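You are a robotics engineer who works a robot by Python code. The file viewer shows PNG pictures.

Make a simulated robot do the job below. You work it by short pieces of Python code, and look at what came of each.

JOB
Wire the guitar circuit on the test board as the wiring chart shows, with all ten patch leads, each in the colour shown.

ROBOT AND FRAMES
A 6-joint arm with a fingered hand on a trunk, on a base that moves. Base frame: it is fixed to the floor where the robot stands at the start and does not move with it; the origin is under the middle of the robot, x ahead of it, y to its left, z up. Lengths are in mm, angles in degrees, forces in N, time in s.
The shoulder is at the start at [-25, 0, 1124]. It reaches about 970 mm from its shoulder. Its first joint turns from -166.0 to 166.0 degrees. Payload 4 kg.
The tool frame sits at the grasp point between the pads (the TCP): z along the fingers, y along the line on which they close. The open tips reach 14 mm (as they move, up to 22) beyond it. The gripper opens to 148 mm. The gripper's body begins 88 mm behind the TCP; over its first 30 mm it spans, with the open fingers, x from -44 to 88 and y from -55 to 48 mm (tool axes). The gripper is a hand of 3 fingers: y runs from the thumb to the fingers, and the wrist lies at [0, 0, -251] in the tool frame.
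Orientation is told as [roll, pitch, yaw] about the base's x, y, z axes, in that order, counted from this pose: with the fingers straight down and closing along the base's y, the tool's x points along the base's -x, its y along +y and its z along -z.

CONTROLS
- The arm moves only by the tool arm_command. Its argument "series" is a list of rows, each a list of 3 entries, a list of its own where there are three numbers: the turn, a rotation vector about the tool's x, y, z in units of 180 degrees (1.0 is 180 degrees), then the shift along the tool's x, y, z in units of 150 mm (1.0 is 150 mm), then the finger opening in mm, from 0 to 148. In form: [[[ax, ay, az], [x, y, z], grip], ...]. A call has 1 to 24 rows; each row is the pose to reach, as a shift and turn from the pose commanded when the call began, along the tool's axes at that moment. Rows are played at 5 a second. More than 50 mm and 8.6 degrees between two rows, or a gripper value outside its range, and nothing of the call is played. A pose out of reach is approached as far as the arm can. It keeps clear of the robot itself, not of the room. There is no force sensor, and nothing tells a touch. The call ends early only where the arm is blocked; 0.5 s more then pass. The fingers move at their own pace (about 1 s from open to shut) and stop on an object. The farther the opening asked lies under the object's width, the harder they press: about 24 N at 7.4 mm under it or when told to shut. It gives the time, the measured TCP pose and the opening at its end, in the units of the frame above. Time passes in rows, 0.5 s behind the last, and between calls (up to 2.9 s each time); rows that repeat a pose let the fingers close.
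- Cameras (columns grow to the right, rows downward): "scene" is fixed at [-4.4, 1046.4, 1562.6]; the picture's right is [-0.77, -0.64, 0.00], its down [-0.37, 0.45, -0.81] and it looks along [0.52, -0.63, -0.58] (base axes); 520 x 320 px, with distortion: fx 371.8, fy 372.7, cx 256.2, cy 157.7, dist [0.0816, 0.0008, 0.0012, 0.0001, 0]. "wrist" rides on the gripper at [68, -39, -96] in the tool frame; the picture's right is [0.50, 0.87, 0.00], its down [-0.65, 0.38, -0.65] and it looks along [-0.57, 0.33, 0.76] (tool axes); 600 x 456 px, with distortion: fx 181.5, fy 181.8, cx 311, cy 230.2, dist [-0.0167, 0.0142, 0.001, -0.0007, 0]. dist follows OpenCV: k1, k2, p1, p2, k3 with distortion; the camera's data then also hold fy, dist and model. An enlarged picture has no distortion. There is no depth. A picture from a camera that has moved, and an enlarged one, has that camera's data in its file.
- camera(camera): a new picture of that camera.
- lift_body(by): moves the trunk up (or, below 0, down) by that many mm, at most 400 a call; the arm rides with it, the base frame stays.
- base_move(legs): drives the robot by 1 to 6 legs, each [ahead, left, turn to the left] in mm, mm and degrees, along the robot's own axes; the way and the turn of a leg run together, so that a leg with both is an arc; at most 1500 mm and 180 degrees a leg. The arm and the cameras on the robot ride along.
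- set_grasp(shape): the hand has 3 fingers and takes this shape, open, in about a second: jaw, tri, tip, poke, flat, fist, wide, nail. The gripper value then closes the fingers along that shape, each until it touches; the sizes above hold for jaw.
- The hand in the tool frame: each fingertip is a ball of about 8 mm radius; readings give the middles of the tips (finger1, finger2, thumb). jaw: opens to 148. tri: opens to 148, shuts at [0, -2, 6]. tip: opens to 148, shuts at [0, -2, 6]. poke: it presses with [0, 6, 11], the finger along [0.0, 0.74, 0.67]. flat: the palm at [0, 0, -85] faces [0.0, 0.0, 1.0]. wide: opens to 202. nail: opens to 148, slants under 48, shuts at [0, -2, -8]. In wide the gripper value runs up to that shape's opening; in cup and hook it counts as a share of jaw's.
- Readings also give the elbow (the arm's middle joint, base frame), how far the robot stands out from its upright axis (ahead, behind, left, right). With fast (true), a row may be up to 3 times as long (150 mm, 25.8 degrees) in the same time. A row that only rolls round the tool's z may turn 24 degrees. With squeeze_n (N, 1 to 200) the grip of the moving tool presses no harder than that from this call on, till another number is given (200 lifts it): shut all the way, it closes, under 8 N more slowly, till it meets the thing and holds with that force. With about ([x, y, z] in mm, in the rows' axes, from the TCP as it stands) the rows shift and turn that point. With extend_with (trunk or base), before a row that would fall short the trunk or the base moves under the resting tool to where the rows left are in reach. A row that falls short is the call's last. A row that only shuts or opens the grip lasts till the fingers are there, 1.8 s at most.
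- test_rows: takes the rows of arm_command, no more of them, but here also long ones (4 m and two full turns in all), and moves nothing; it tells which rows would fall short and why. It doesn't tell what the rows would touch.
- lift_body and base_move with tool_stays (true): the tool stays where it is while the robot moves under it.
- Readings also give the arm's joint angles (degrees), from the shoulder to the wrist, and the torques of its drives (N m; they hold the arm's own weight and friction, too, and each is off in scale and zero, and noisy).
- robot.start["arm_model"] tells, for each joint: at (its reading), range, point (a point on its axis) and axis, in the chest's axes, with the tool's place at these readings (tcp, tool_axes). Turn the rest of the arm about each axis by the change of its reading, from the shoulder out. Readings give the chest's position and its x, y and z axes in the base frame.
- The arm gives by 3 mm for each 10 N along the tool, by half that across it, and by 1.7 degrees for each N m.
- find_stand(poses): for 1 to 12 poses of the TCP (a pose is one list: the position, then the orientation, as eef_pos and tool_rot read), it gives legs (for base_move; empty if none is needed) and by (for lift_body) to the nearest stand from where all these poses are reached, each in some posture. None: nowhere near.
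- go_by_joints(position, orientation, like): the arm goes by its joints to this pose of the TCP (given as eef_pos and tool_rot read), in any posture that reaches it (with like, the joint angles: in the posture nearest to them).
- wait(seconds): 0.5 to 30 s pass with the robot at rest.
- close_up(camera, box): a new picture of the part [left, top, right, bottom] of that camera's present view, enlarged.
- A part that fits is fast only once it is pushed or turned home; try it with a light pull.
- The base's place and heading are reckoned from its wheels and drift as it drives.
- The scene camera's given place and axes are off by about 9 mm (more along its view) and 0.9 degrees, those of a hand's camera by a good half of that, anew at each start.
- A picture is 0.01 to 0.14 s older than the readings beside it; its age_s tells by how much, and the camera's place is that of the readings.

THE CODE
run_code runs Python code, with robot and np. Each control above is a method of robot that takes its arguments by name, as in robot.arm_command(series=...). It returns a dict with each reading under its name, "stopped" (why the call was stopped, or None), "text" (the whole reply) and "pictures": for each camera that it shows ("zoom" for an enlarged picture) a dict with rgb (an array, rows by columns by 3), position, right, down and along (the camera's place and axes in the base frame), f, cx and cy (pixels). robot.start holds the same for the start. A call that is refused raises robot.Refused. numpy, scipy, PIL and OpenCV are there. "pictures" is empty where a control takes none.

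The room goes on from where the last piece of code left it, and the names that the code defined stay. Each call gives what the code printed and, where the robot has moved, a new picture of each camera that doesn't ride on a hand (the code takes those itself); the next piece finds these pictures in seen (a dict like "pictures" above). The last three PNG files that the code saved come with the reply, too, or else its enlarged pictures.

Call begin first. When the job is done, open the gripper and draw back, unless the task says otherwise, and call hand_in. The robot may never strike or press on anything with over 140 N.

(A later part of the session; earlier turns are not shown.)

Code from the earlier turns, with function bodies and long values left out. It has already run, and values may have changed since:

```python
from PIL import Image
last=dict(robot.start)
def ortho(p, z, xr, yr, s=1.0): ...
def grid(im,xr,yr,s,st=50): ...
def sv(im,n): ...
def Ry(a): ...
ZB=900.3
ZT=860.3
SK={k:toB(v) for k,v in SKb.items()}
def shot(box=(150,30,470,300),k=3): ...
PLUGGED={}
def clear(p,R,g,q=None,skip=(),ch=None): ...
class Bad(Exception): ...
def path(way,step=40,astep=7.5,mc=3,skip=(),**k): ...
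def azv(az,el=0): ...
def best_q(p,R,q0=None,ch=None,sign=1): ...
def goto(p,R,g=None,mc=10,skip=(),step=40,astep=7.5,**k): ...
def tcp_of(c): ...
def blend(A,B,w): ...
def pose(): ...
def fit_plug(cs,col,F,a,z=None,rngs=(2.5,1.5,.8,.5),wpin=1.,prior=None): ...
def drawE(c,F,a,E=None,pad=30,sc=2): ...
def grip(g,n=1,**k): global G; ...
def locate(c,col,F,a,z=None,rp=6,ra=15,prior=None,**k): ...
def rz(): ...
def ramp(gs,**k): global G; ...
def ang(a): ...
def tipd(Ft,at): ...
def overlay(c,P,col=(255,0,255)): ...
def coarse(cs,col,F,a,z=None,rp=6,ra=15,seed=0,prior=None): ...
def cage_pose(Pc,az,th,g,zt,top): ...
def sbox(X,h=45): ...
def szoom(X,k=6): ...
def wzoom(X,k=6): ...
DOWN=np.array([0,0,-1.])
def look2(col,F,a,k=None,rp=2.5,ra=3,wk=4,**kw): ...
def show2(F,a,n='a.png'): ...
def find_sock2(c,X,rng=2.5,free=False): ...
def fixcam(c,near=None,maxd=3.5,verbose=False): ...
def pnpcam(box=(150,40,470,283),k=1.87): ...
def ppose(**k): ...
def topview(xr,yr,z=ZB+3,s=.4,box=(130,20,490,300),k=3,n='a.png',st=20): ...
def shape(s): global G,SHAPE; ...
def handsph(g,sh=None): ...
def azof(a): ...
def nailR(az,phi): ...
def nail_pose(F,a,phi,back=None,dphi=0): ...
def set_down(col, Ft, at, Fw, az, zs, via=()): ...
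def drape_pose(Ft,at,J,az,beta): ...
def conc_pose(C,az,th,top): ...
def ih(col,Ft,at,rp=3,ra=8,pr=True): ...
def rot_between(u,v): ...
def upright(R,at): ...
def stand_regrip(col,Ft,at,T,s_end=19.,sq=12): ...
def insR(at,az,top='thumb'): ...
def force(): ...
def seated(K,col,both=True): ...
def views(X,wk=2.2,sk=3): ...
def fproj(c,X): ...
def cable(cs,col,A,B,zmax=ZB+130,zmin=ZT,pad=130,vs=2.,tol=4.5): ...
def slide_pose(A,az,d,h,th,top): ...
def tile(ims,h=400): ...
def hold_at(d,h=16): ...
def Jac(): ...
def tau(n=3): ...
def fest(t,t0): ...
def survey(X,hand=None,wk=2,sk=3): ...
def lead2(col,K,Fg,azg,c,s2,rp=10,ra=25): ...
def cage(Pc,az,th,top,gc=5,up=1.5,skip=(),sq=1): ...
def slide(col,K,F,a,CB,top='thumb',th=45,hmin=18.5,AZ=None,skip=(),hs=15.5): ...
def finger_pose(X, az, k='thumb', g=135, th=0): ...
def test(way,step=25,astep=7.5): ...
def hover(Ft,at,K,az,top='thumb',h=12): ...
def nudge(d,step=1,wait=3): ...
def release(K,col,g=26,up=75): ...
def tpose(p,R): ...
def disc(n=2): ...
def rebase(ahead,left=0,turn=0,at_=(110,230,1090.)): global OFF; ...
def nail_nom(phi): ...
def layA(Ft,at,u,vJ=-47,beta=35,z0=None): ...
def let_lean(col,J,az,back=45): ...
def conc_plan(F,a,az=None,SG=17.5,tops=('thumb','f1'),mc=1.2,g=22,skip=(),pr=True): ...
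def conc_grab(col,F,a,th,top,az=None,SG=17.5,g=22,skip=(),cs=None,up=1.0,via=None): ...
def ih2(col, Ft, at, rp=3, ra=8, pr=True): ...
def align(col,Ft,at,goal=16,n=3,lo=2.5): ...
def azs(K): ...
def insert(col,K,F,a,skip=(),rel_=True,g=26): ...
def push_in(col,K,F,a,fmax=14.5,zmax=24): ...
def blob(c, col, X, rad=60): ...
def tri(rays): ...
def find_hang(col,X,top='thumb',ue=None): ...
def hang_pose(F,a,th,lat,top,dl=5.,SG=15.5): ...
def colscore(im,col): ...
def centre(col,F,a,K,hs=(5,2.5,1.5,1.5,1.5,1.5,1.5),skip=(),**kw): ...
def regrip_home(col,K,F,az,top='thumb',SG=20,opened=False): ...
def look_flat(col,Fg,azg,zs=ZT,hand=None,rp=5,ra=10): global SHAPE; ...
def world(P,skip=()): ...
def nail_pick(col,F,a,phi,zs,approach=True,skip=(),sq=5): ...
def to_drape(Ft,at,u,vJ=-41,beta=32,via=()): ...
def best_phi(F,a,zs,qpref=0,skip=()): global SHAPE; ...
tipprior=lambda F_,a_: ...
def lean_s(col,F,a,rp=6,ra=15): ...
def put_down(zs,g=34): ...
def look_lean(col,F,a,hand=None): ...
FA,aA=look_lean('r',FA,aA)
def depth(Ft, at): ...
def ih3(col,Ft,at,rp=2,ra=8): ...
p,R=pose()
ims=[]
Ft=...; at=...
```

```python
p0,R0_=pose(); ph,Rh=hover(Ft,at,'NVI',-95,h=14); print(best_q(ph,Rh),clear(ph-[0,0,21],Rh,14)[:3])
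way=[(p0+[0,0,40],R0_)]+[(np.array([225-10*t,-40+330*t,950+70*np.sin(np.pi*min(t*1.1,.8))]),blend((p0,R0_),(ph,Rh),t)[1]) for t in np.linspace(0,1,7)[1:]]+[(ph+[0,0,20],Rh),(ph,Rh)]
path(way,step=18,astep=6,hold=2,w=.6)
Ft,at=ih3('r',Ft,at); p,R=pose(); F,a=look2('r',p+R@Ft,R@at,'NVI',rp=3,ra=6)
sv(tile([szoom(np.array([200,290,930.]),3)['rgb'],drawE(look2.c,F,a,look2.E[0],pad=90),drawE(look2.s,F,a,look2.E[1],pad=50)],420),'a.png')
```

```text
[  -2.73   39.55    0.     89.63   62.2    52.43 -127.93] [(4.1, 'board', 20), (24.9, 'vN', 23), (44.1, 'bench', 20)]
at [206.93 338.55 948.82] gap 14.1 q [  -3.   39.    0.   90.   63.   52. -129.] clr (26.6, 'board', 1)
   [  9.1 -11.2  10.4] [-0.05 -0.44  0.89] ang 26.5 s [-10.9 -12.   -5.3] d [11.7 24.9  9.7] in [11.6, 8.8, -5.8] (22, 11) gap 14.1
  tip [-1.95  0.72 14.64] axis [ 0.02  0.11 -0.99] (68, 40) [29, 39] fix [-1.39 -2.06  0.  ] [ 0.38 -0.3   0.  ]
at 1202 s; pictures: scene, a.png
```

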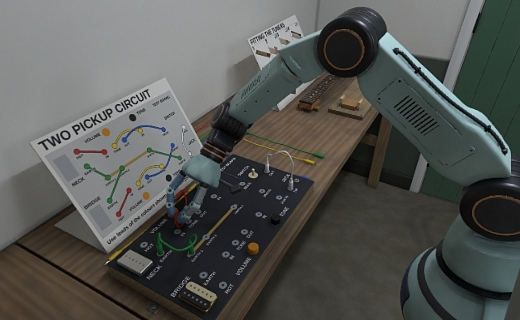

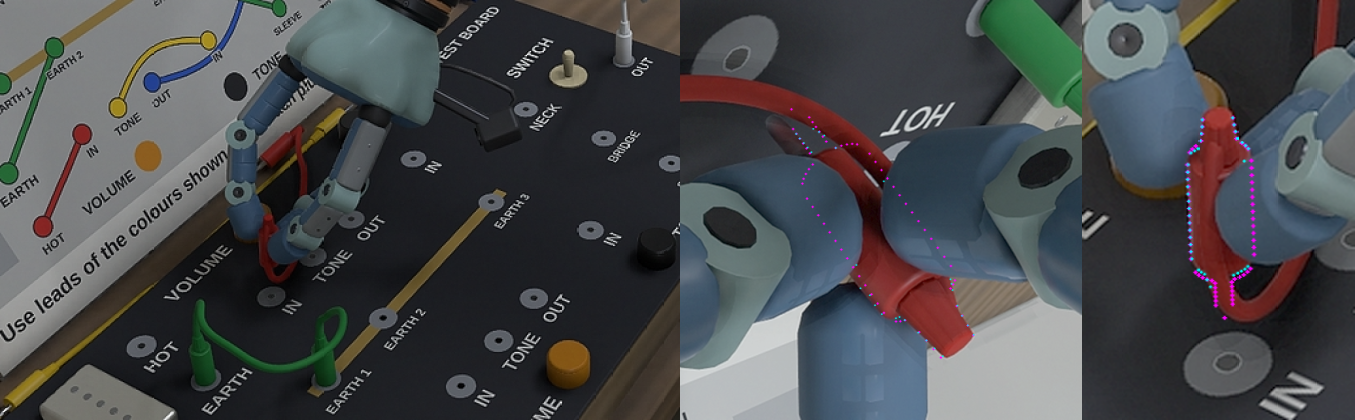

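```python
def inhand(F,a):
    p,R=tcp_of(look2.c); return R.T@(F-p),R.T@a
Ft,at=inhand(F,a); print(Ft,at,ang(at),depth(Ft,at))
p0,R0_=pose(); ph,Rh=hover(Ft,at,'NVI',-160,h=14); print(best_q(ph,Rh),clear(ph-[0,0,21],Rh,14)[:3])
path([(p0+[10,0,60],R0_),(ph+[45,-10,70],Rh),(ph+[35,-5,25],Rh),(ph,Rh)],step=14,astep=7,hold=2,w=.6)
p,R=pose(); F,a=look2('r',p+R@Ft,R@at,'NVI',rp=3,ra=6)
sv(tile([szoom(np.array([220,290,930.]),3)['rgb'],drawE(look2.c,F,a,look2.E[0],pad=90),drawE(look2.s,F,a,look2.E[1],pad=50)],420),'a.png')
```

```text
[ 1.9  -7.7  21.25] [ 0.07 -0.63  0.77] 39.5 [-0.1, 8.8, 8.4]
[ -21.7    27.39    0.    111.82 -133.37    8.53  130.63] [(5.3, 'board', 20), (7.3, 'cG1', 34), (27.6, 'vN', 10)]
wrist swings 54
at [201.25 344.04 949.85] gap 12.7 q [ -22.   27.    0.  112. -135.    9.  132.] clr (13.6, 'cG1', 34)
  tip [-6.51 -5.85 23.54] axis [ 0.42 -0.19 -0.89] (33, 19) [23, 10] fix [ 0.27 -2.73  0.  ] [ 0.43 -0.34  0.  ]
at 1208 s; pictures: scene, a.png
```

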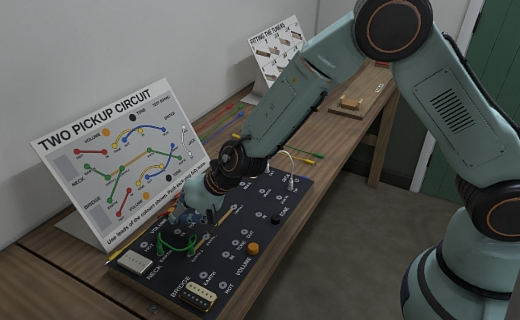

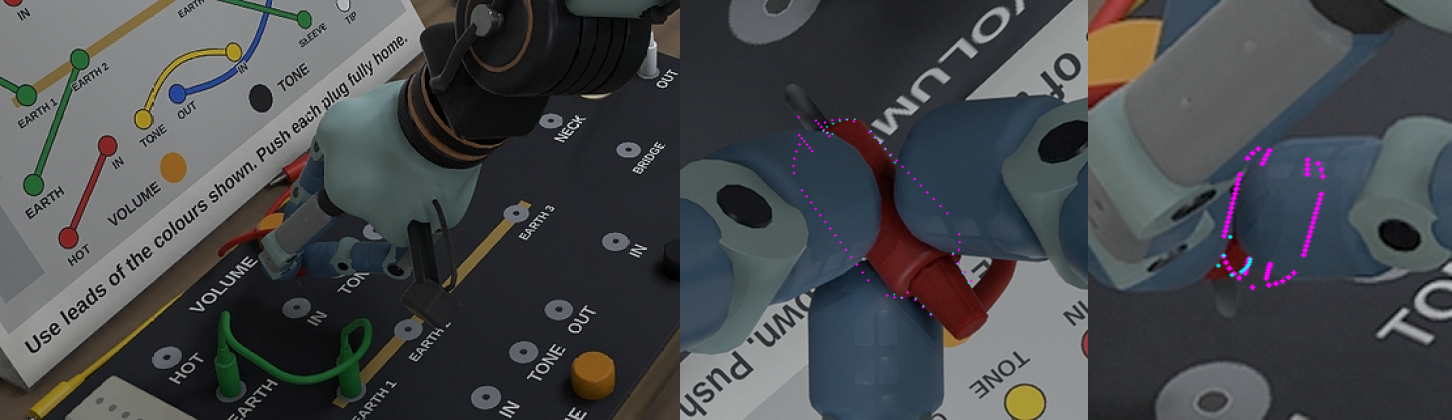

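```python
ph,Rh=hover(Ft,at,'NVI',-105,h=14)
way=[hover(Ft,at,'NVI',az,h=18) for az in (-150,-140,-125,-112)]+[(ph,Rh)]
path(way,step=10,astep=4,hold=2,w=.6)
p,R=pose(); F,a=look2('r',p+R@Ft,R@at,'NVI',rp=3,ra=6); Ft,at=inhand(F,a); print(Ft,at,ang(at),depth(Ft,at),rz())
sv(tile([szoom(np.array([220,290,930.]),3)['rgb'],drawE(look2.c,F,a,look2.E[0],pad=90),drawE(look2.s,F,a,look2.E[1],pad=50)],420),'a.png')
```

```text
Traceback (most recent call last):
  File "code184", line 3, in <module>
    path(way,step=10,astep=4,hold=2,w=.6)
    ~~~~^^^^^^^^^^^^^^^^^^^^^^^^^^^^^^^^^
  File "code22", line 74, in path
    if we>2 or worst[0]<mc or q[3]<12: raise Bad(f'refused: reach {we:.1f} clear {worst} jump {jump:.0f} q {q}')
                                       ^^^^^^^^^^^^^^^^^^^^^^^^^^^^^^^^^^^^^^^^^^^^^^^^^^^^^^^^^^^^^^^^^^^^^^^^^
Bad: refused: reach 122.6 clear (21.1, 'cG1', 34) jump 75 q [  -6.16   35.      0.     94.94 -119.71  -40.28   62.51]
at 1208 s; pictures: none, as the robot has not moved
```

```python
p0,R0_=pose(); path([(p0+[5,0,25],R0_)],step=10,verbose=False)
goto(ph+[8,-3,25],Rh,astep=3,step=10,hold=1)
path([(ph,Rh)],step=10,hold=2,w=.6)
p,R=pose(); F,a=look2('r',p+R@Ft,R@at,'NVI',rp=3,ra=6); Ft,at=inhand(F,a); print(Ft,at,ang(at),depth(Ft,at),rz())
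sv(tile([szoom(np.array([220,290,930.]),3)['rgb'],drawE(look2.c,F,a,look2.E[0],pad=90),drawE(look2.s,F,a,look2.E[1],pad=50)],420),'a.png')
```

```text
at [215.45 337.24 973.93] gap 12.2 q [  -6.   33.    0.   93.   57.   42. -113.] clr (19.6, 'cG1', 34)
at [207.48 339.79 949.71] gap 12.2 q [  -6.   35.    0.   95.   61.   40. -118.] clr (28.2, 'board', 20)
  tip [ 4.11 -1.52 13.06] axis [ 0.09  0.02 -1.  ] (70, 58) [29, 41] fix [-0.94 -1.83  0.  ] [ 0.26 -0.24  0.  ]
[-1.31 -7.65 24.2 ] [-0.01 -0.6   0.8 ] 36.5 [-2.0, 8.5, 10.4] ('r', array([11.8, 12.7,  8.8]), 'z', array([4.5, 5.4, 4.1]), 12.2, 1218.0)
at 1218 s; pictures: scene, a.png
```

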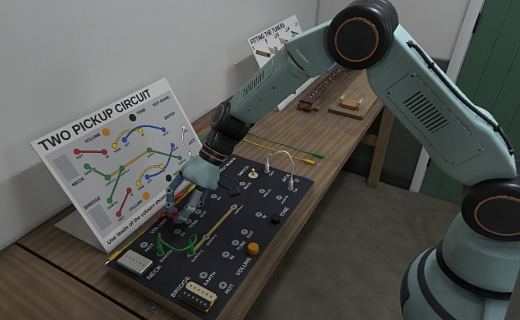

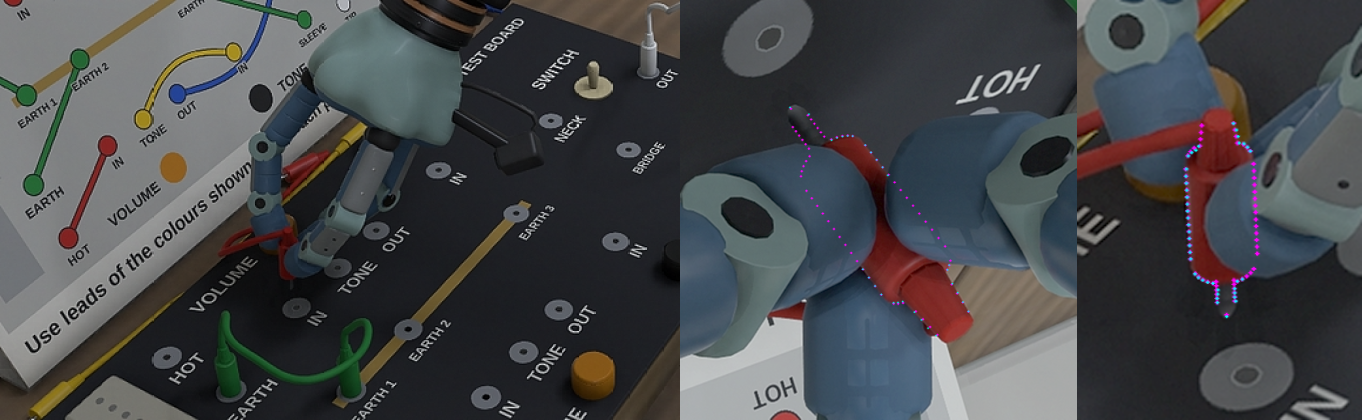

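```python
def stand(col,K,F,a,skip=(),zmax=8):
    F,a=centre(col,F,a,K,skip=skip); ims=[drawE(look2.c,F,a,look2.E[0],pad=60),drawE(look2.s,F,a,look2.E[1],pad=40)]
    e=F+13.5*a-SK[K]
    if np.hypot(*e[:2])>.8 or e[2]>3.5: sv(tile(ims,420),'a.png'); raise Bad('not centred')
    push_in(col,K,F,a,fmax=6.5,zmax=zmax)
    F,a=look2(col,SK[K]+[0,0,7],DOWN,K,wpin=.2); ims+=[drawE(look2.c,F,a,look2.E[0],pad=60),drawE(look2.s,F,a,look2.E[1],pad=40)]
    sv(tile(ims,400),'a.png'); return F,a
F,a=stand('r','NVI',F,a)
```

```text
tip [-0.11 -0.18  4.02] axis [-0.  0. -1.] (76, 59) [35, 41] fix [ 1.63 -0.81  0.  ] [ 0.44 -0.33  0.  ]
  tip [ 0.06 -0.13  3.  ] axis [ 0.  0. -1.] (74, 62) [34, 40] fix [-0.36 -1.33  0.  ] [ 0.4  -0.34  0.  ]
  tip [-0.11  0.44  1.44] axis [ 0.    0.01 -1.  ] (70, 60) [34, 36] fix [-1.21 -2.53  0.  ] [ 0.47 -0.36  0.  ]
  tip [0.81 0.9  1.36] axis [ 0.  0. -1.] (72, 59) [36, 36] fix [-0.78 -2.49  0.  ] [ 0.47 -0.36  0.  ]
  tip [-0.68  0.1   1.28] axis [ 0.  0. -1.] (69, 53) [34, 35] fix [-0.1  -1.87  0.  ] [ 0.48 -0.37  0.  ]
  tip [-0.7   0.08  1.22] axis [ 0.  0. -1.] (69, 56) [34, 35] fix [-0.09 -1.79  0.  ] [ 0.48 -0.37  0.  ]
  tip [ 0.72 -0.22  1.06] axis [ 0.  0. -1.] (71, 57) [35, 36] fix [-0.04 -1.07  0.  ] [ 0.46 -0.37  0.  ]
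  push  1:0.5 4:1.5 6:2.8 9:3.6
  tip [ 0.22 -0.07 -6.29] axis [ 0.02  0.01 -1.  ] (69, 62) [29, 40] fix [ 0.09 -2.01  0.  ] [ 0.28 -0.25  0.  ]
at 1227 s; pictures: scene, a.png
```

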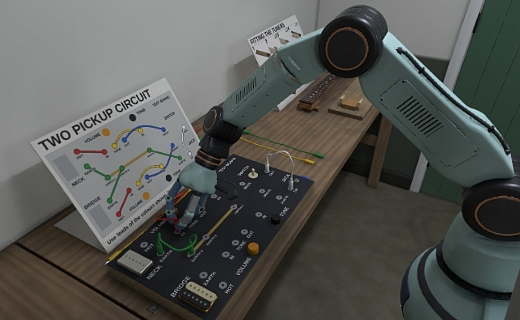

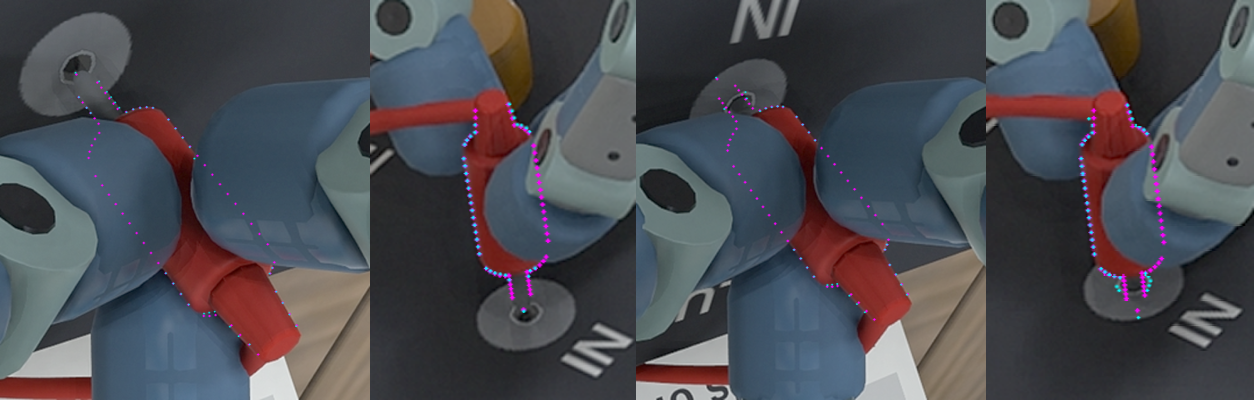

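```python
def regrip_home(col,K,F,az,top='thumb',SG=20,opened=False,skip=(),g=24):
    if not opened: ramp(list(np.linspace(11,g,8)),squeeze_n=5)
    p,R=conc_pose(np.r_[SK[K][:2],F[2]+SG],az,0,top); p0,R0_=pose()
    C0=p0+R0_[:,2]*6; C1=p+R[:,2]*6; way=[]
    for t in np.linspace(0,1,7)[1:]:
        Rt=blend((p0,R0_),(p,R),t)[1]; way.append((C0+(C1-C0)*min(1,2*t)-Rt[:,2]*6,Rt))
    path(way,step=3,astep=4,w=0,hold=2,mc=-1,verbose=False,skip=skip)
    for i in range(2):
        c=fixcam(wzoom(SK[K],3),SK[K]); e=p-tcp_of(c)[0]; print('  hand off',e.round(1),c['nfix'])
        if np.linalg.norm(e[:2])<1: break
        nudge(e*[1,1,0],wait=.5)
    F,a=look2(col,np.r_[SK[K][:2],F[2]],DOWN,K,wpin=.2); i0=drawE(look2.c,F,a,look2.E[0],pad=60)
    if np.hypot(*a[:2])>.15: sv(i0,'a.png'); raise Bad('plug leans')
    ramp(list(np.linspace(g-1,8,10))+[8]*2,squeeze_n=5); grip(4,3,squeeze_n=14); print('  ',*rz())
    push_in(col,K,F,a); h=seated(K,col,both=False); sv(tile([i0]+push_in.ims+[seated.im],400),'a.png')
    if h<.9: release(K,col); sv(tile([i0,seated.im],400),'a.png')
    return h
regrip_home('r','NVI',F,-135,skip=('cables',))
```

```text
hand off [0.1 1.5 0.9] 1
  hand off [ 0.9 -0.6 -0.3] 2
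  tip [ 0.4  -0.13 -6.45] axis [ 0.02 -0.06 -1.  ] (93, 68) [50, 43] fix [ 1.16 -1.69  0.  ] [ 0.29 -0.25  0.  ]
   r [11.4 11.6 11.1] z [3.4 3.6 4.4] 13.3 1237.0
  push  9:4.5 11:7.5 13:8.8 14:10.4 16:11.6 17:11.0 19:11.1 20:11.5 22:16.1
  seated NVI [0.08 0.07 0.34] [ 0.01 -0.01 -1.  ] (34, 24)
  seated NVI [ 0.14 -0.09 -0.02] [-0.    0.01 -1.  ] (100, 97)
at 1248 s; pictures: scene, a.png
```

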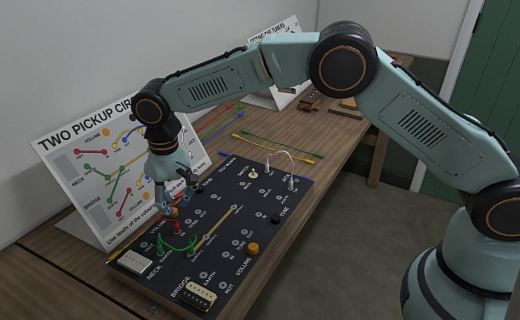

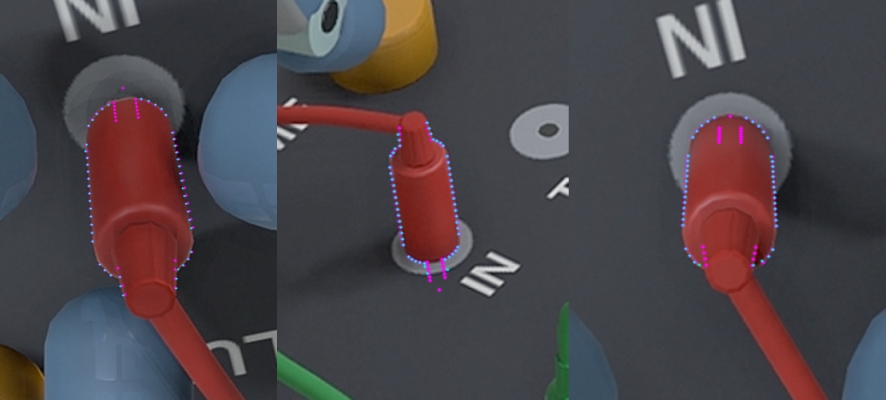

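```python
p,R=pose(); path([(p+[0,-10,50],R)],verbose=False)
c,s2=survey([270,270,ZB],hand=[215,270,1110],wk=1.7,sk=3)
sv(grid(ortho(c,ZB,(150,380),(100,480),.4),(150,380),(100,480),.4,20),'b.png'); sv(tile([c['rgb'],s2['rgb']],450),'a.png')
```

```text
at 1250 s; pictures: scene, b.png, a.png
```

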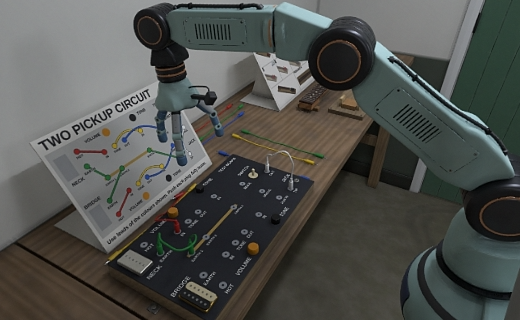

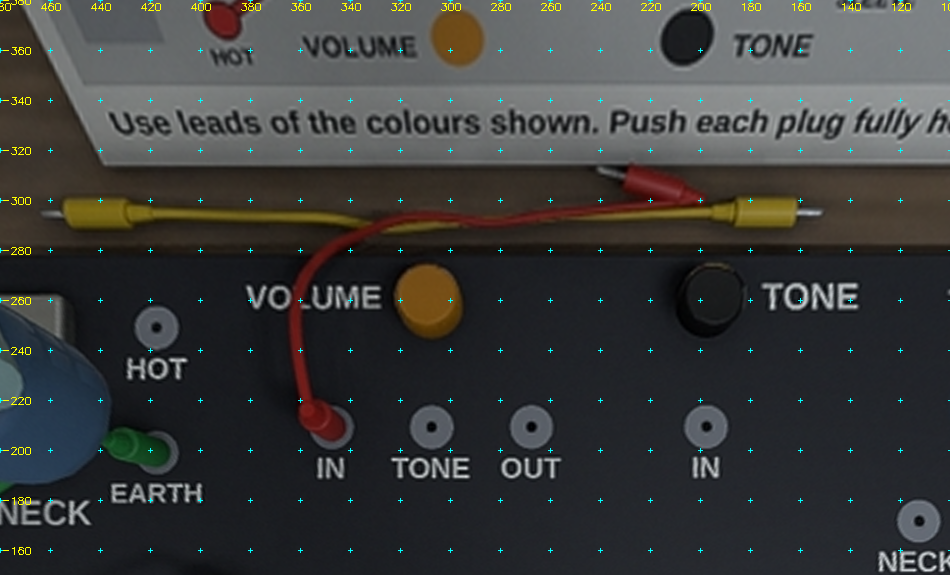

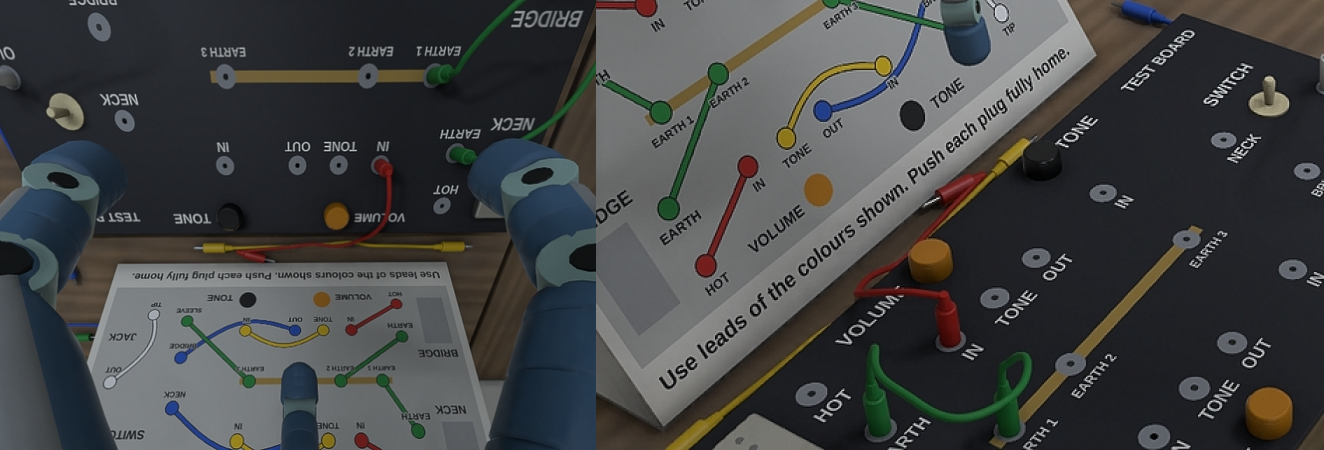

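```python
FB,aB=locate([c,s2],'r',np.array([322,225,ZT+6]),azv(70),z=ZT+6,rp=8,ra=15); print(FB,azof(aB),fit_plug.info)
CB=cable([c,s2],'r',SK['NVI']+[0,0,38],FB-aB*35,pad=90); print(len(CB)*5)
for i in range(0,len(CB),3): print(i*5,CB[i].round(),end='; ')
sv(tile([overlay(c,CB),overlay(s2,CB)],450),'a.png')
def hook_pose(Pc,az,th,top,dn=5):
    return conc_pose(Pc+[0,0,-dn],az,th,top)
print()
for i in (20,23,26,29):
    for az,th in ((0,0),(0,-10),(0,10),(180,0),(180,10),(180,-10)):
        p,R=hook_pose(CB[i],az,th,'thumb'); q=best_q(p,R); print(i*5,az,th,None if q is None else q.round(),clear(p,R,14,q)[:2])
```

```text
[325.82 225.75 866.34] 72.22957937611153 (130, 79)
180
0 [210. 348. 938.]; 15 [224. 350. 934.]; 30 [238. 353. 929.]; 45 [252. 354. 923.]; 60 [264. 354. 915.]; 75 [276. 348. 908.]; 90 [284. 341. 897.]; 105 [293. 334. 888.]; 120 [301. 324. 880.]; 135 [303. 310. 878.]; 150 [305. 297. 871.]; 165 [306. 283. 866.]; 
100 0 0 [ -17.   63.    0.   37.   -2.   72. -164.] [(-7.8, 'board', 2), (-0.5, 'vN', 5)]
100 0 -10 None [(-5.5, 'board', 2), (6.1, 'vN', 4)]
100 0 10 [ -18.   53.    0.   59.   -7.   51. -160.] [(-9.7, 'board', 2), (-7.7, 'vN', 5)]
100 180 0 [-17.  63.   0.  37.  -2.  72.  16.] [(-15.0, 'board', 21), (10.0, 'vN', 25)]
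100 180 10 None [(-13.6, 'board', 21), (11.7, 'vN', 24)]
100 180 -10 [-18.  53.   0.  59.  -7.  51.  20.] [(-15.9, 'board', 22), (9.9, 'vN', 24)]
115 0 0 [ -16.   66.    0.   33.   -2.   74. -165.] [(-3.5, 'board', 4), (8.6, 'vN', 5)]
115 0 -10 None [(-1.7, 'chart', 26), (0.9, 'board', 3)]
115 0 10 [ -17.   55.    0.   57.   -6.   51. -161.] [(-8.4, 'board', 4), (2.6, 'vN', 6)]
115 180 0 [-16.  66.   0.  33.  -2.  74.  15.] [(-13.8, 'board', 23), (0.9, 'vN', 25)]
115 180 10 None [(-9.5, 'board', 22), (4.5, 'vN', 25)]
115 180 -10 [-17.  55.   0.  57.  -6.  51.  19.] [(-19.1, 'board', 23), (-0.3, 'vN', 25)]
130 0 0 [ -15.   67.    0.   32.   -2.   74. -166.] [(-1.2, 'board', 4), (2.6, 'chart', 26)]
130 0 -10 None [(-8.1, 'chart', 26), (1.9, 'bench', 20)]
130 0 10 [ -16.   55.    0.   57.   -6.   51. -162.] [(-5.7, 'board', 4), (3.2, 'bench', 0)]
130 180 0 [-15.  67.   0.  32.  -2.  74.  14.] [(-12.3, 'board', 23), (-9.0, 'vN', 26)]
130 180 10 None [(-8.7, 'board', 23), (-0.9, 'vN', 25)]
130 180 -10 [-16.  55.   0.  57.  -6.  51.  18.] [(-16.2, 'board', 24), (-13.2, 'vN', 26)]
145 0 0 [ -14.   66.    0.   33.   -2.   73. -167.] [(-2.2, 'board', 5), (-1.5, 'chart', 26)]
145 0 -10 None [(-12.2, 'chart', 26), (-3.9, 'bench', 20)]
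145 0 10 [ -15.   55.    0.   57.   -6.   50. -164.] [(-9.2, 'board', 5), (-2.6, 'bench', 0)]
145 180 0 [-14.  66.   0.  33.  -2.  73.  13.] [(-15.4, 'board', 24), (-14.3, 'vN', 26)]
145 180 10 None [(-9.8, 'board', 24), (-4.8, 'vN', 26)]
145 180 -10 [-15.  55.   0.  57.  -6.  50.  16.] [(-21.4, 'board', 24), (-19.4, 'vN', 26)]
at 1250 s; pictures: a.png
```

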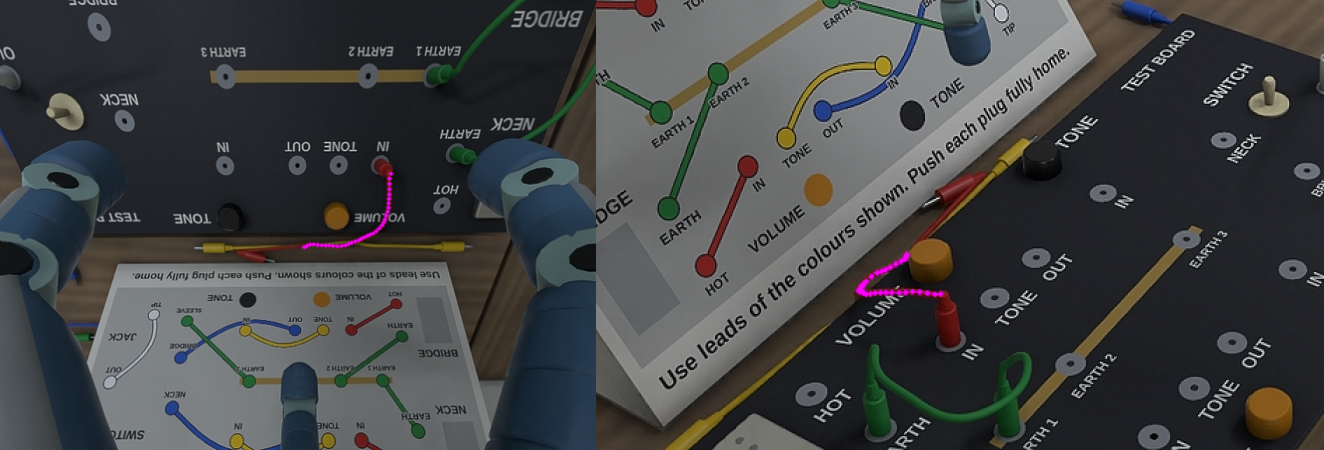

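```python
A=SK['NVI']+[0,0,36]
p,R=hook_pose(CB[7],-82,0,'thumb',dn=7); print(CB[7],clear(p,R,22)[:3])
goto(p+[0,0,70],R,24,hold=1,verbose=False); path([(p+[0,0,20],R)],step=15,hold=1,w=.6,verbose=False); path([(p,R)],step=6,hold=1,w=0,verbose=False)
box=(255,150,365,234); ims=[shot(box,4)['rgb']]
ramp(list(np.linspace(24,1,12))+[1]*3,squeeze_n=8); print(rz()); ims.append(shot(box,4)['rgb']); t0=tau(2)
path([(p+[3,0,20],R)],step=5,hold=1,w=0,verbose=False); ims.append(shot(box,4)['rgb']); print(fest(tau(2),t0))
sv(tile(ims+[szoom(p,6)['rgb']],340),'a.png')
```

```text
[242.66 354.17 927.34] [(4.5, 'pNVI', 1), (7.9, 'vN', 21), (11.5, 'board', 0)]
('r', array([5.9, 6.4, 7.4]), 'z', array([2.5, 3.6, 3.3]), 7.1, 1259.2)
[-3.92  0.03 -3.19]
at 1262 s; pictures: scene, a.png
```

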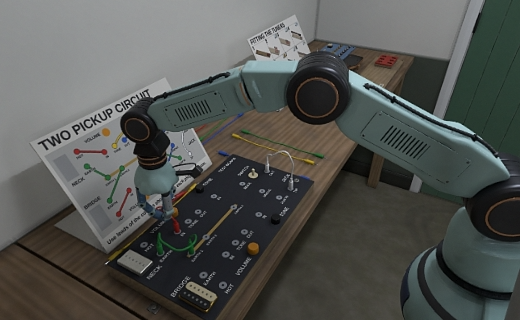

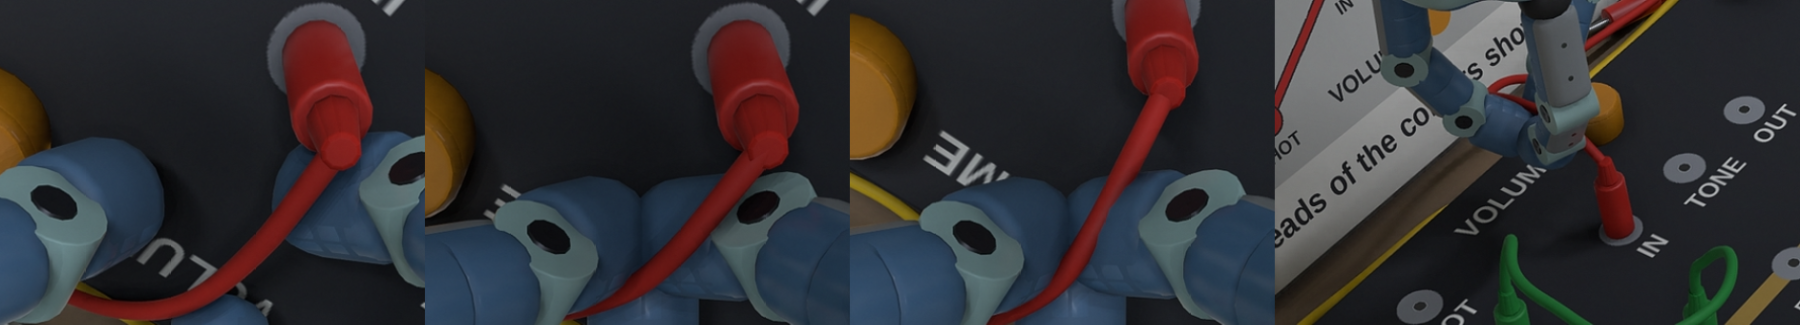

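```python
path([(p+[-2,0,3],R)],step=5,hold=1,w=0,verbose=False); ramp(list(np.linspace(5,26,8)),squeeze_n=5)
path([(p+[0,0,60],R)],step=8,hold=1,verbose=False); print(fest(tau(2),t0))
def grab_standing(col,K,h,az,top='thumb',SG=19,skip=('cables',),g=24):
    skip=tuple(skip)+('p'+K,)
    p,R=conc_pose(SK[K]+[0,0,h+SG],az,0,top)
    goto(p+[0,0,60],R,g,hold=1,verbose=False,skip=skip,mc=3); path([(p+[0,0,25],R)],step=12,hold=2,w=.6,verbose=False,skip=skip,mc=0)
    c=fixcam(wzoom(SK[K],3),SK[K]); e=p+[0,0,25]-tcp_of(c)[0]; print('  hand off',e.round(1),c['nfix']); p=p+e*[1,1,0]*(np.abs(e[:2]).max()<4)
    path([(p+[0,0,15],R),(p,R)],step=6,hold=1,w=0,verbose=False,skip=skip,mc=-1); i0=shot((260,162,360,238),4)['rgb']
    ramp(list(np.linspace(g-1,8,10))+[8]*2,squeeze_n=5); grip(4,3,squeeze_n=16); print('  ',*rz())
    return np.array([0,0,SG+4.]),np.array([0,0,1.]),i0
Ft,at,i0=grab_standing('r','NVI',0,-150)
f0=force(); log=[]
for i in range(9):
    nudge([0,0,2.5],step=1.3,wait=0); log.append(round(force()-f0,1))
print(log); Ft,at=ih3('r',Ft,at); sv(tile([i0,ih.c['rgb'],szoom(SK['NVI']+[0,0,25],6)['rgb']],380),'a.png')
```

```text
[-0.39 -0.02  0.28]
  hand off [-0.9  2.5 -0. ] 4
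   r [10.8 11.3 12.6] z [4.  3.8 4.5] 15.5 1276.5
[-5.0, -10.0, -10.2, -0.4, -1.4, -1.6, -0.6, -1.1, -0.7]
   [10.1 -7.2  2.6] [-0.09 -0.12  0.99] ang 8.9 s [0.1 1.6 3.4] d [12.5 23.5 11. ] in [12.5, 11.0, -6.1] (20, 13) gap 15.6
at 1283 s; pictures: scene, a.png
```

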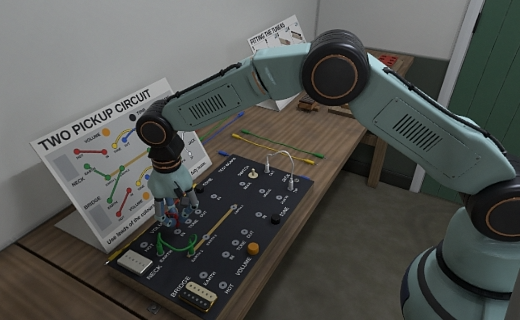

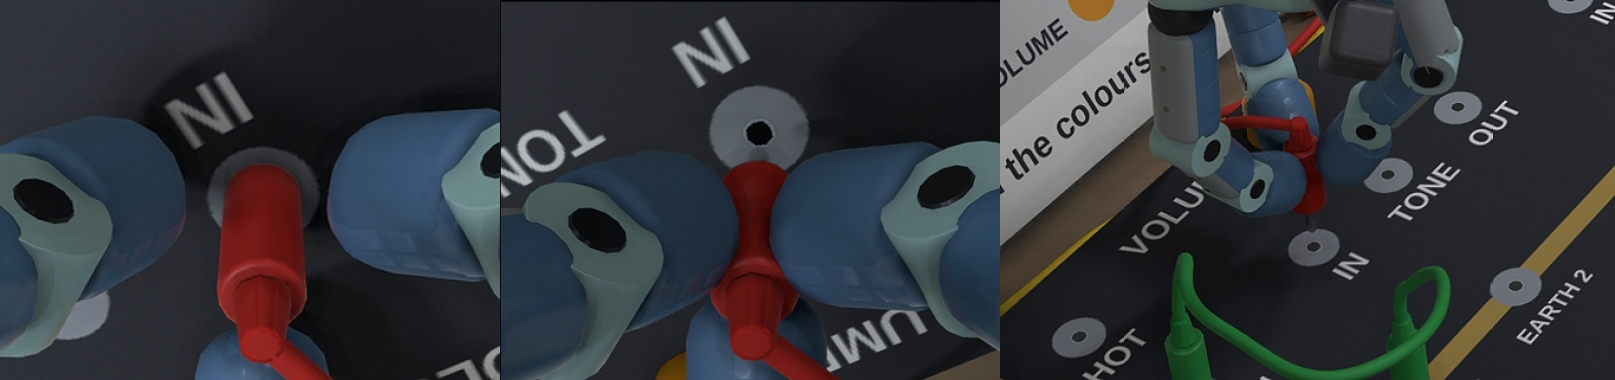

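```python
Ft,at=ih2('r',np.array([0,0,24.]),np.array([0,0,1.]),rp=1.5,ra=4)
p0,R=pose(); T=Ry(-22)@R
path([(p0+[5,-5,30],R),(np.array([255,285,1050.]),blend((p0,R),(p0,T),.4)[1]),(np.array([280,245,1150.]),T),(np.array([275,235,1240.]),T)],step=18,hold=3)
i1=szoom(np.array([260,230,1020.]),2)['rgb']
path([(np.array([215,235,1240.]),T),(np.array([205,90,1235.]),T)],step=14,hold=6)
i2=szoom(np.array([220,130,1020.]),2)['rgb']; sv(tile([i1,i2],400),'a.png')
```

```text
[-1.6  0.6 28.1] [0.04 0.   1.  ] ang 2.1 s [-23.3 -24.6 -23.6] d [13.4  8.8 13.3] (22, 19) gap 15.6
at [ 274.81  235.09 1239.7 ] gap 15.7 q [-11.  25.   0.  54.  -5.  72. -20.] clr (8.8, 'pNVI', 20)
at [ 205.22   90.89 1235.46] gap 15.7 q [  6.  11.   0.  77.   4.  62. -38.] clr (227.9, 'chart', 10)
at 1293 s; pictures: scene, a.png
```

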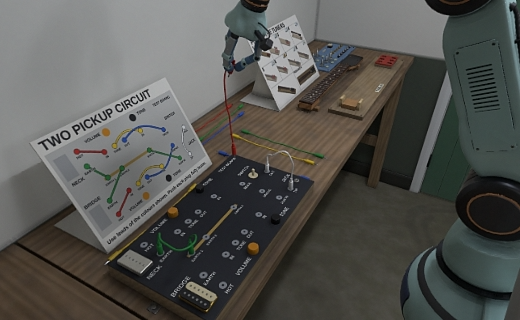

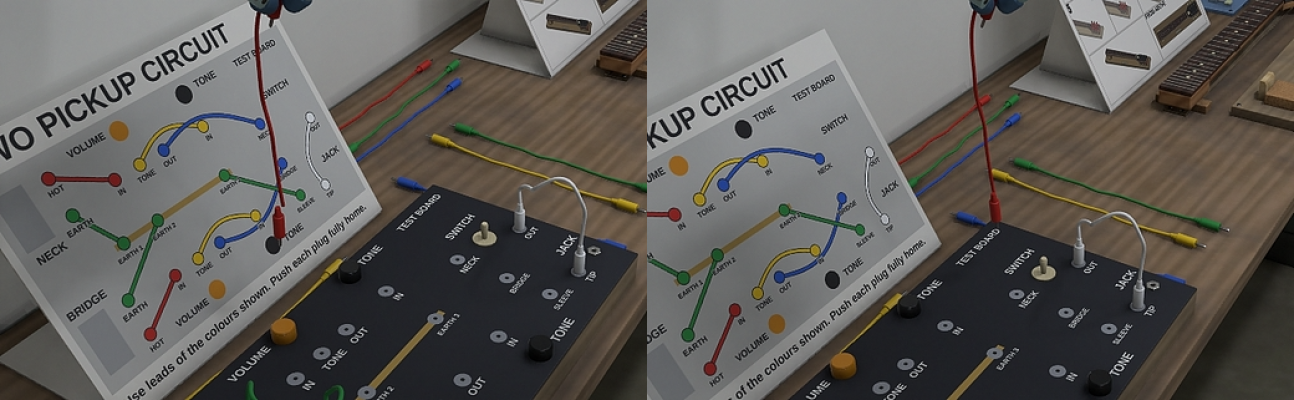

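```python
Ra=lambda az,t=0:Ry(-t)@insR(at,az)
path([(np.array([207,60,1240.]),Ra(165,22)),(np.array([208,35,1240.]),Ra(120,22)),(np.array([210,15,1235.]),Ra(76,22))],step=10,astep=7,hold=6,verbose=False)
ph,Rh=hover(Ft,at,'NVI',73,h=12)
path([(np.array([213,70,1188.]),Ra(75,20)),(np.array([213,150,1158.]),Ra(75,16)),(np.array([212,250,1085.]),Ra(74,8)),(np.array([210,330,1000.]),Ra(73)),(ph,Rh)],step=14,hold=2,w=.6,skip=('pNVI',))
del PLUGGED['NVI']
p,R=pose(); F,a=look2('r',p+R@Ft,R@at,'NVI')
sv(tile([szoom(np.array([210,200,920.]),2.5)['rgb'],drawE(look2.c,F,a,look2.E[0],pad=60),drawE(look2.s,F,a,look2.E[1],pad=40)],400),'a.png')
```

```text
at [211.61 346.4  953.55] gap 15.7 q [-20.  44.   0.  66.  -2.  64. 126.] clr (37.8, 'vN', 0)
  tip [ 0.1  -3.24 14.49] axis [-0.07 -0.01 -1.  ] (63, 54) [22, 41] fix [-0.29 -1.9   0.  ] [ 0.41 -0.3   0.  ]
at 1310 s; pictures: scene, a.png
```

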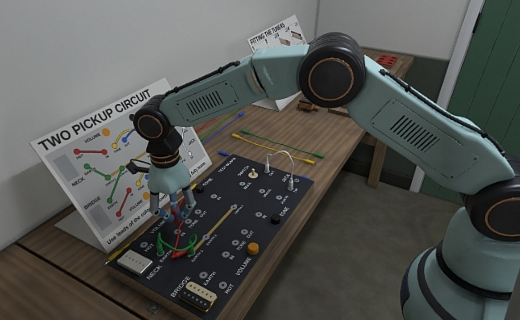

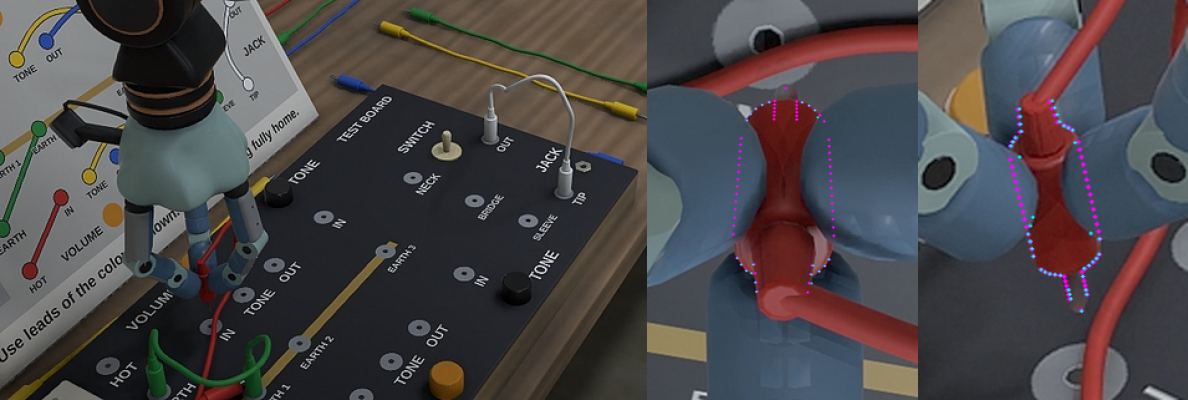

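```python
sv(tile([szoom(np.array([170,420,910.]),4)['rgb'],shot((150,60,470,330),2)['rgb']],500),'a.png')
```

```text
at 1310 s; pictures: a.png
```

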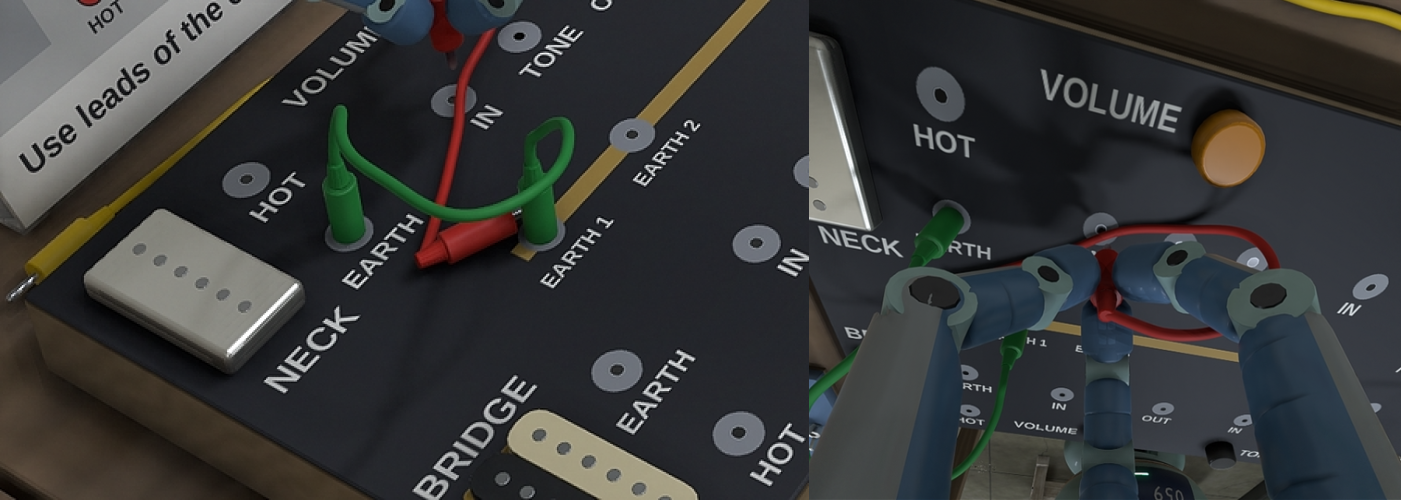

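```python
p0,R0_=pose()
path([(np.array([208,335,1020.]),Ra(73)),(np.array([200,310,1130.]),Ra(73,15)),(np.array([195,300,1240.]),Ra(73,22))],step=14,hold=2,verbose=False)
ims=[szoom(np.array([200,300,1020.]),2)['rgb']]
path([(np.array([215,-45,1235.]),Ra(80,24))],step=18,hold=4,verbose=False)
path([(np.array([220,-35,1120.]),Ra(85,14)),(np.array([222,10,1020.]),Ra(88,5))],step=14,hold=1,verbose=False)
ims.append(szoom(np.array([220,-20,930.]),3)['rgb'])
path([(np.array([218,150,1000.]),Ra(85)),(np.array([212,300,990.]),Ra(75))],step=10,hold=1,verbose=False)
ph,Rh=hover(Ft,at,'NVI',73,h=12); path([(ph+[0,0,10],Rh),(ph,Rh)],step=8,hold=2,w=.6)
p,R=pose(); F,a=look2('r',p+R@Ft,R@at,'NVI')
ims.append(szoom(np.array([210,170,920.]),2.5)['rgb']); sv(tile(ims,360),'a.png')
```

```text
at [211.84 347.04 954.35] gap 15.7 q [-20.  44.   0.  66.  -2.  64. 126.] clr (37.8, 'vN', 0)
  tip [ 0.31 -2.02 15.42] axis [-0.06  0.01 -1.  ] (55, 43) [18, 37] fix [-0.03 -2.09  0.  ] [ 0.4  -0.29  0.  ]
at 1336 s; pictures: scene, a.png
```

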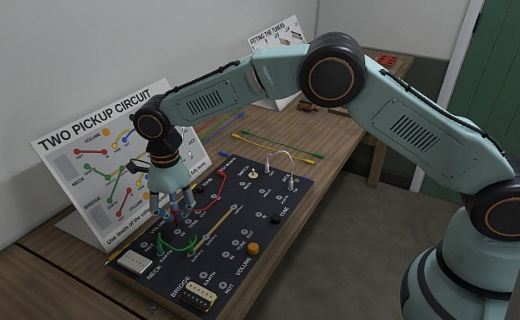

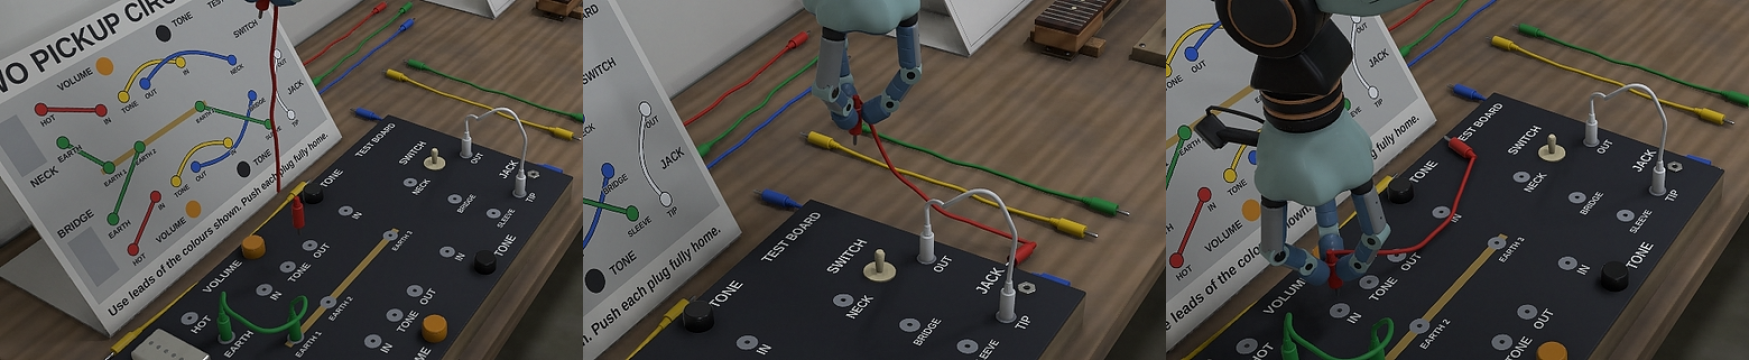

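```python
def centre(col,F,a,K,hs=(5,2.2,1.5,1.5,1.5,1.5,1.5),skip=(),**kw):
    for i,hz in enumerate(hs):
        tip=F+13.5*a;e=tip-SK[K];tl=np.degrees(np.arccos(-a[2]))
        if (i>=2 or hs[0]<2) and np.hypot(*e[:2])<(.55 if i<3 else .78) and e[2]<3.1 and tl<4: return F,a
        pp,RR=pose();Q=rot_between(a,DOWN) if tl>(1.5 if i==0 and hs[0]>2 else 3.5) else np.eye(3)
        tgt=SK[K]+[0,0,hz]
        if i>=2 or hs[0]<2:
            tgt[:2]+=.3*e[:2]
            if 0.6<e[2]<2.4: tgt[2]=tip[2]
        path([(tgt+Q@(pp-tip),Q@RR)],step=3,astep=3,w=0,hold=2,verbose=False,mc=-1,skip=skip)
        a=Q@a;F,a=look2(col,tgt-13.5*a,a,K,wk=5,rp=2,ra=3,**kw)
    return F,a
insert('r','NVI',F,a,skip=('cables',)); i0=np.array(Image.open('a.png'))
p,R=pose(); path([(p+[0,0,40],R)],verbose=False)
c,s2=survey([230,130,ZB],hand=[200,130,1070],wk=2,sk=3)
FB,aB=locate([c,s2],'r',np.array([258,112,ZB+6]),azv(-10),z=ZB+6,rp=10,ra=25); print(FB,azof(aB),fit_plug.info)
sv(i0,'b.png'); sv(tile([c['rgb'],s2['rgb']],450),'a.png')
```

```text
tip [-0.91 -0.11  4.4 ] axis [-0.01 -0.   -1.  ] (60, 46) [19, 41] fix [ 0.09 -3.35  0.  ] [ 0.43 -0.33  0.  ]
  tip [0.54 0.81 1.81] axis [-0.01 -0.   -1.  ] (56, 41) [19, 37] fix [-0.47 -2.73  0.  ] [ 0.4  -0.33  0.  ]
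  tip [ 1.06 -1.68  2.34] axis [ 0.06 -0.06 -1.  ] (54, 27) [17, 37] fix None [ 0.47 -0.37  0.  ]
  tip [-0.21  1.29  3.2 ] axis [-0.06  0.06 -1.  ] (62, 44) [19, 43] fix [-0.46 -2.68  0.  ] [ 0.4  -0.34  0.  ]
  tip [-0.03  0.08 -0.03] axis [-0.01  0.   -1.  ] (57, 35) [19, 38] fix [ 0.94 -2.32  0.  ] [ 0.48 -0.38  0.  ]
  push  3:0.7 5:2.5 8:4.3 10:3.8 13:6.4 14:8.1 16:9.8 17:12.5 19:9.6 20:11.0 22:13.0 23:14.6
  seated NVI [-0.03 -0.03 -0.1 ] [ 0.    0.01 -1.  ] (30, 20)
  seated NVI [-0.11  0.1  -0.12] [-0.  0. -1.] (95, 89)
[259.54 106.08 906.23] -16.97526906503289 (126, 120)
at 1360 s; pictures: scene, b.png, a.png
```

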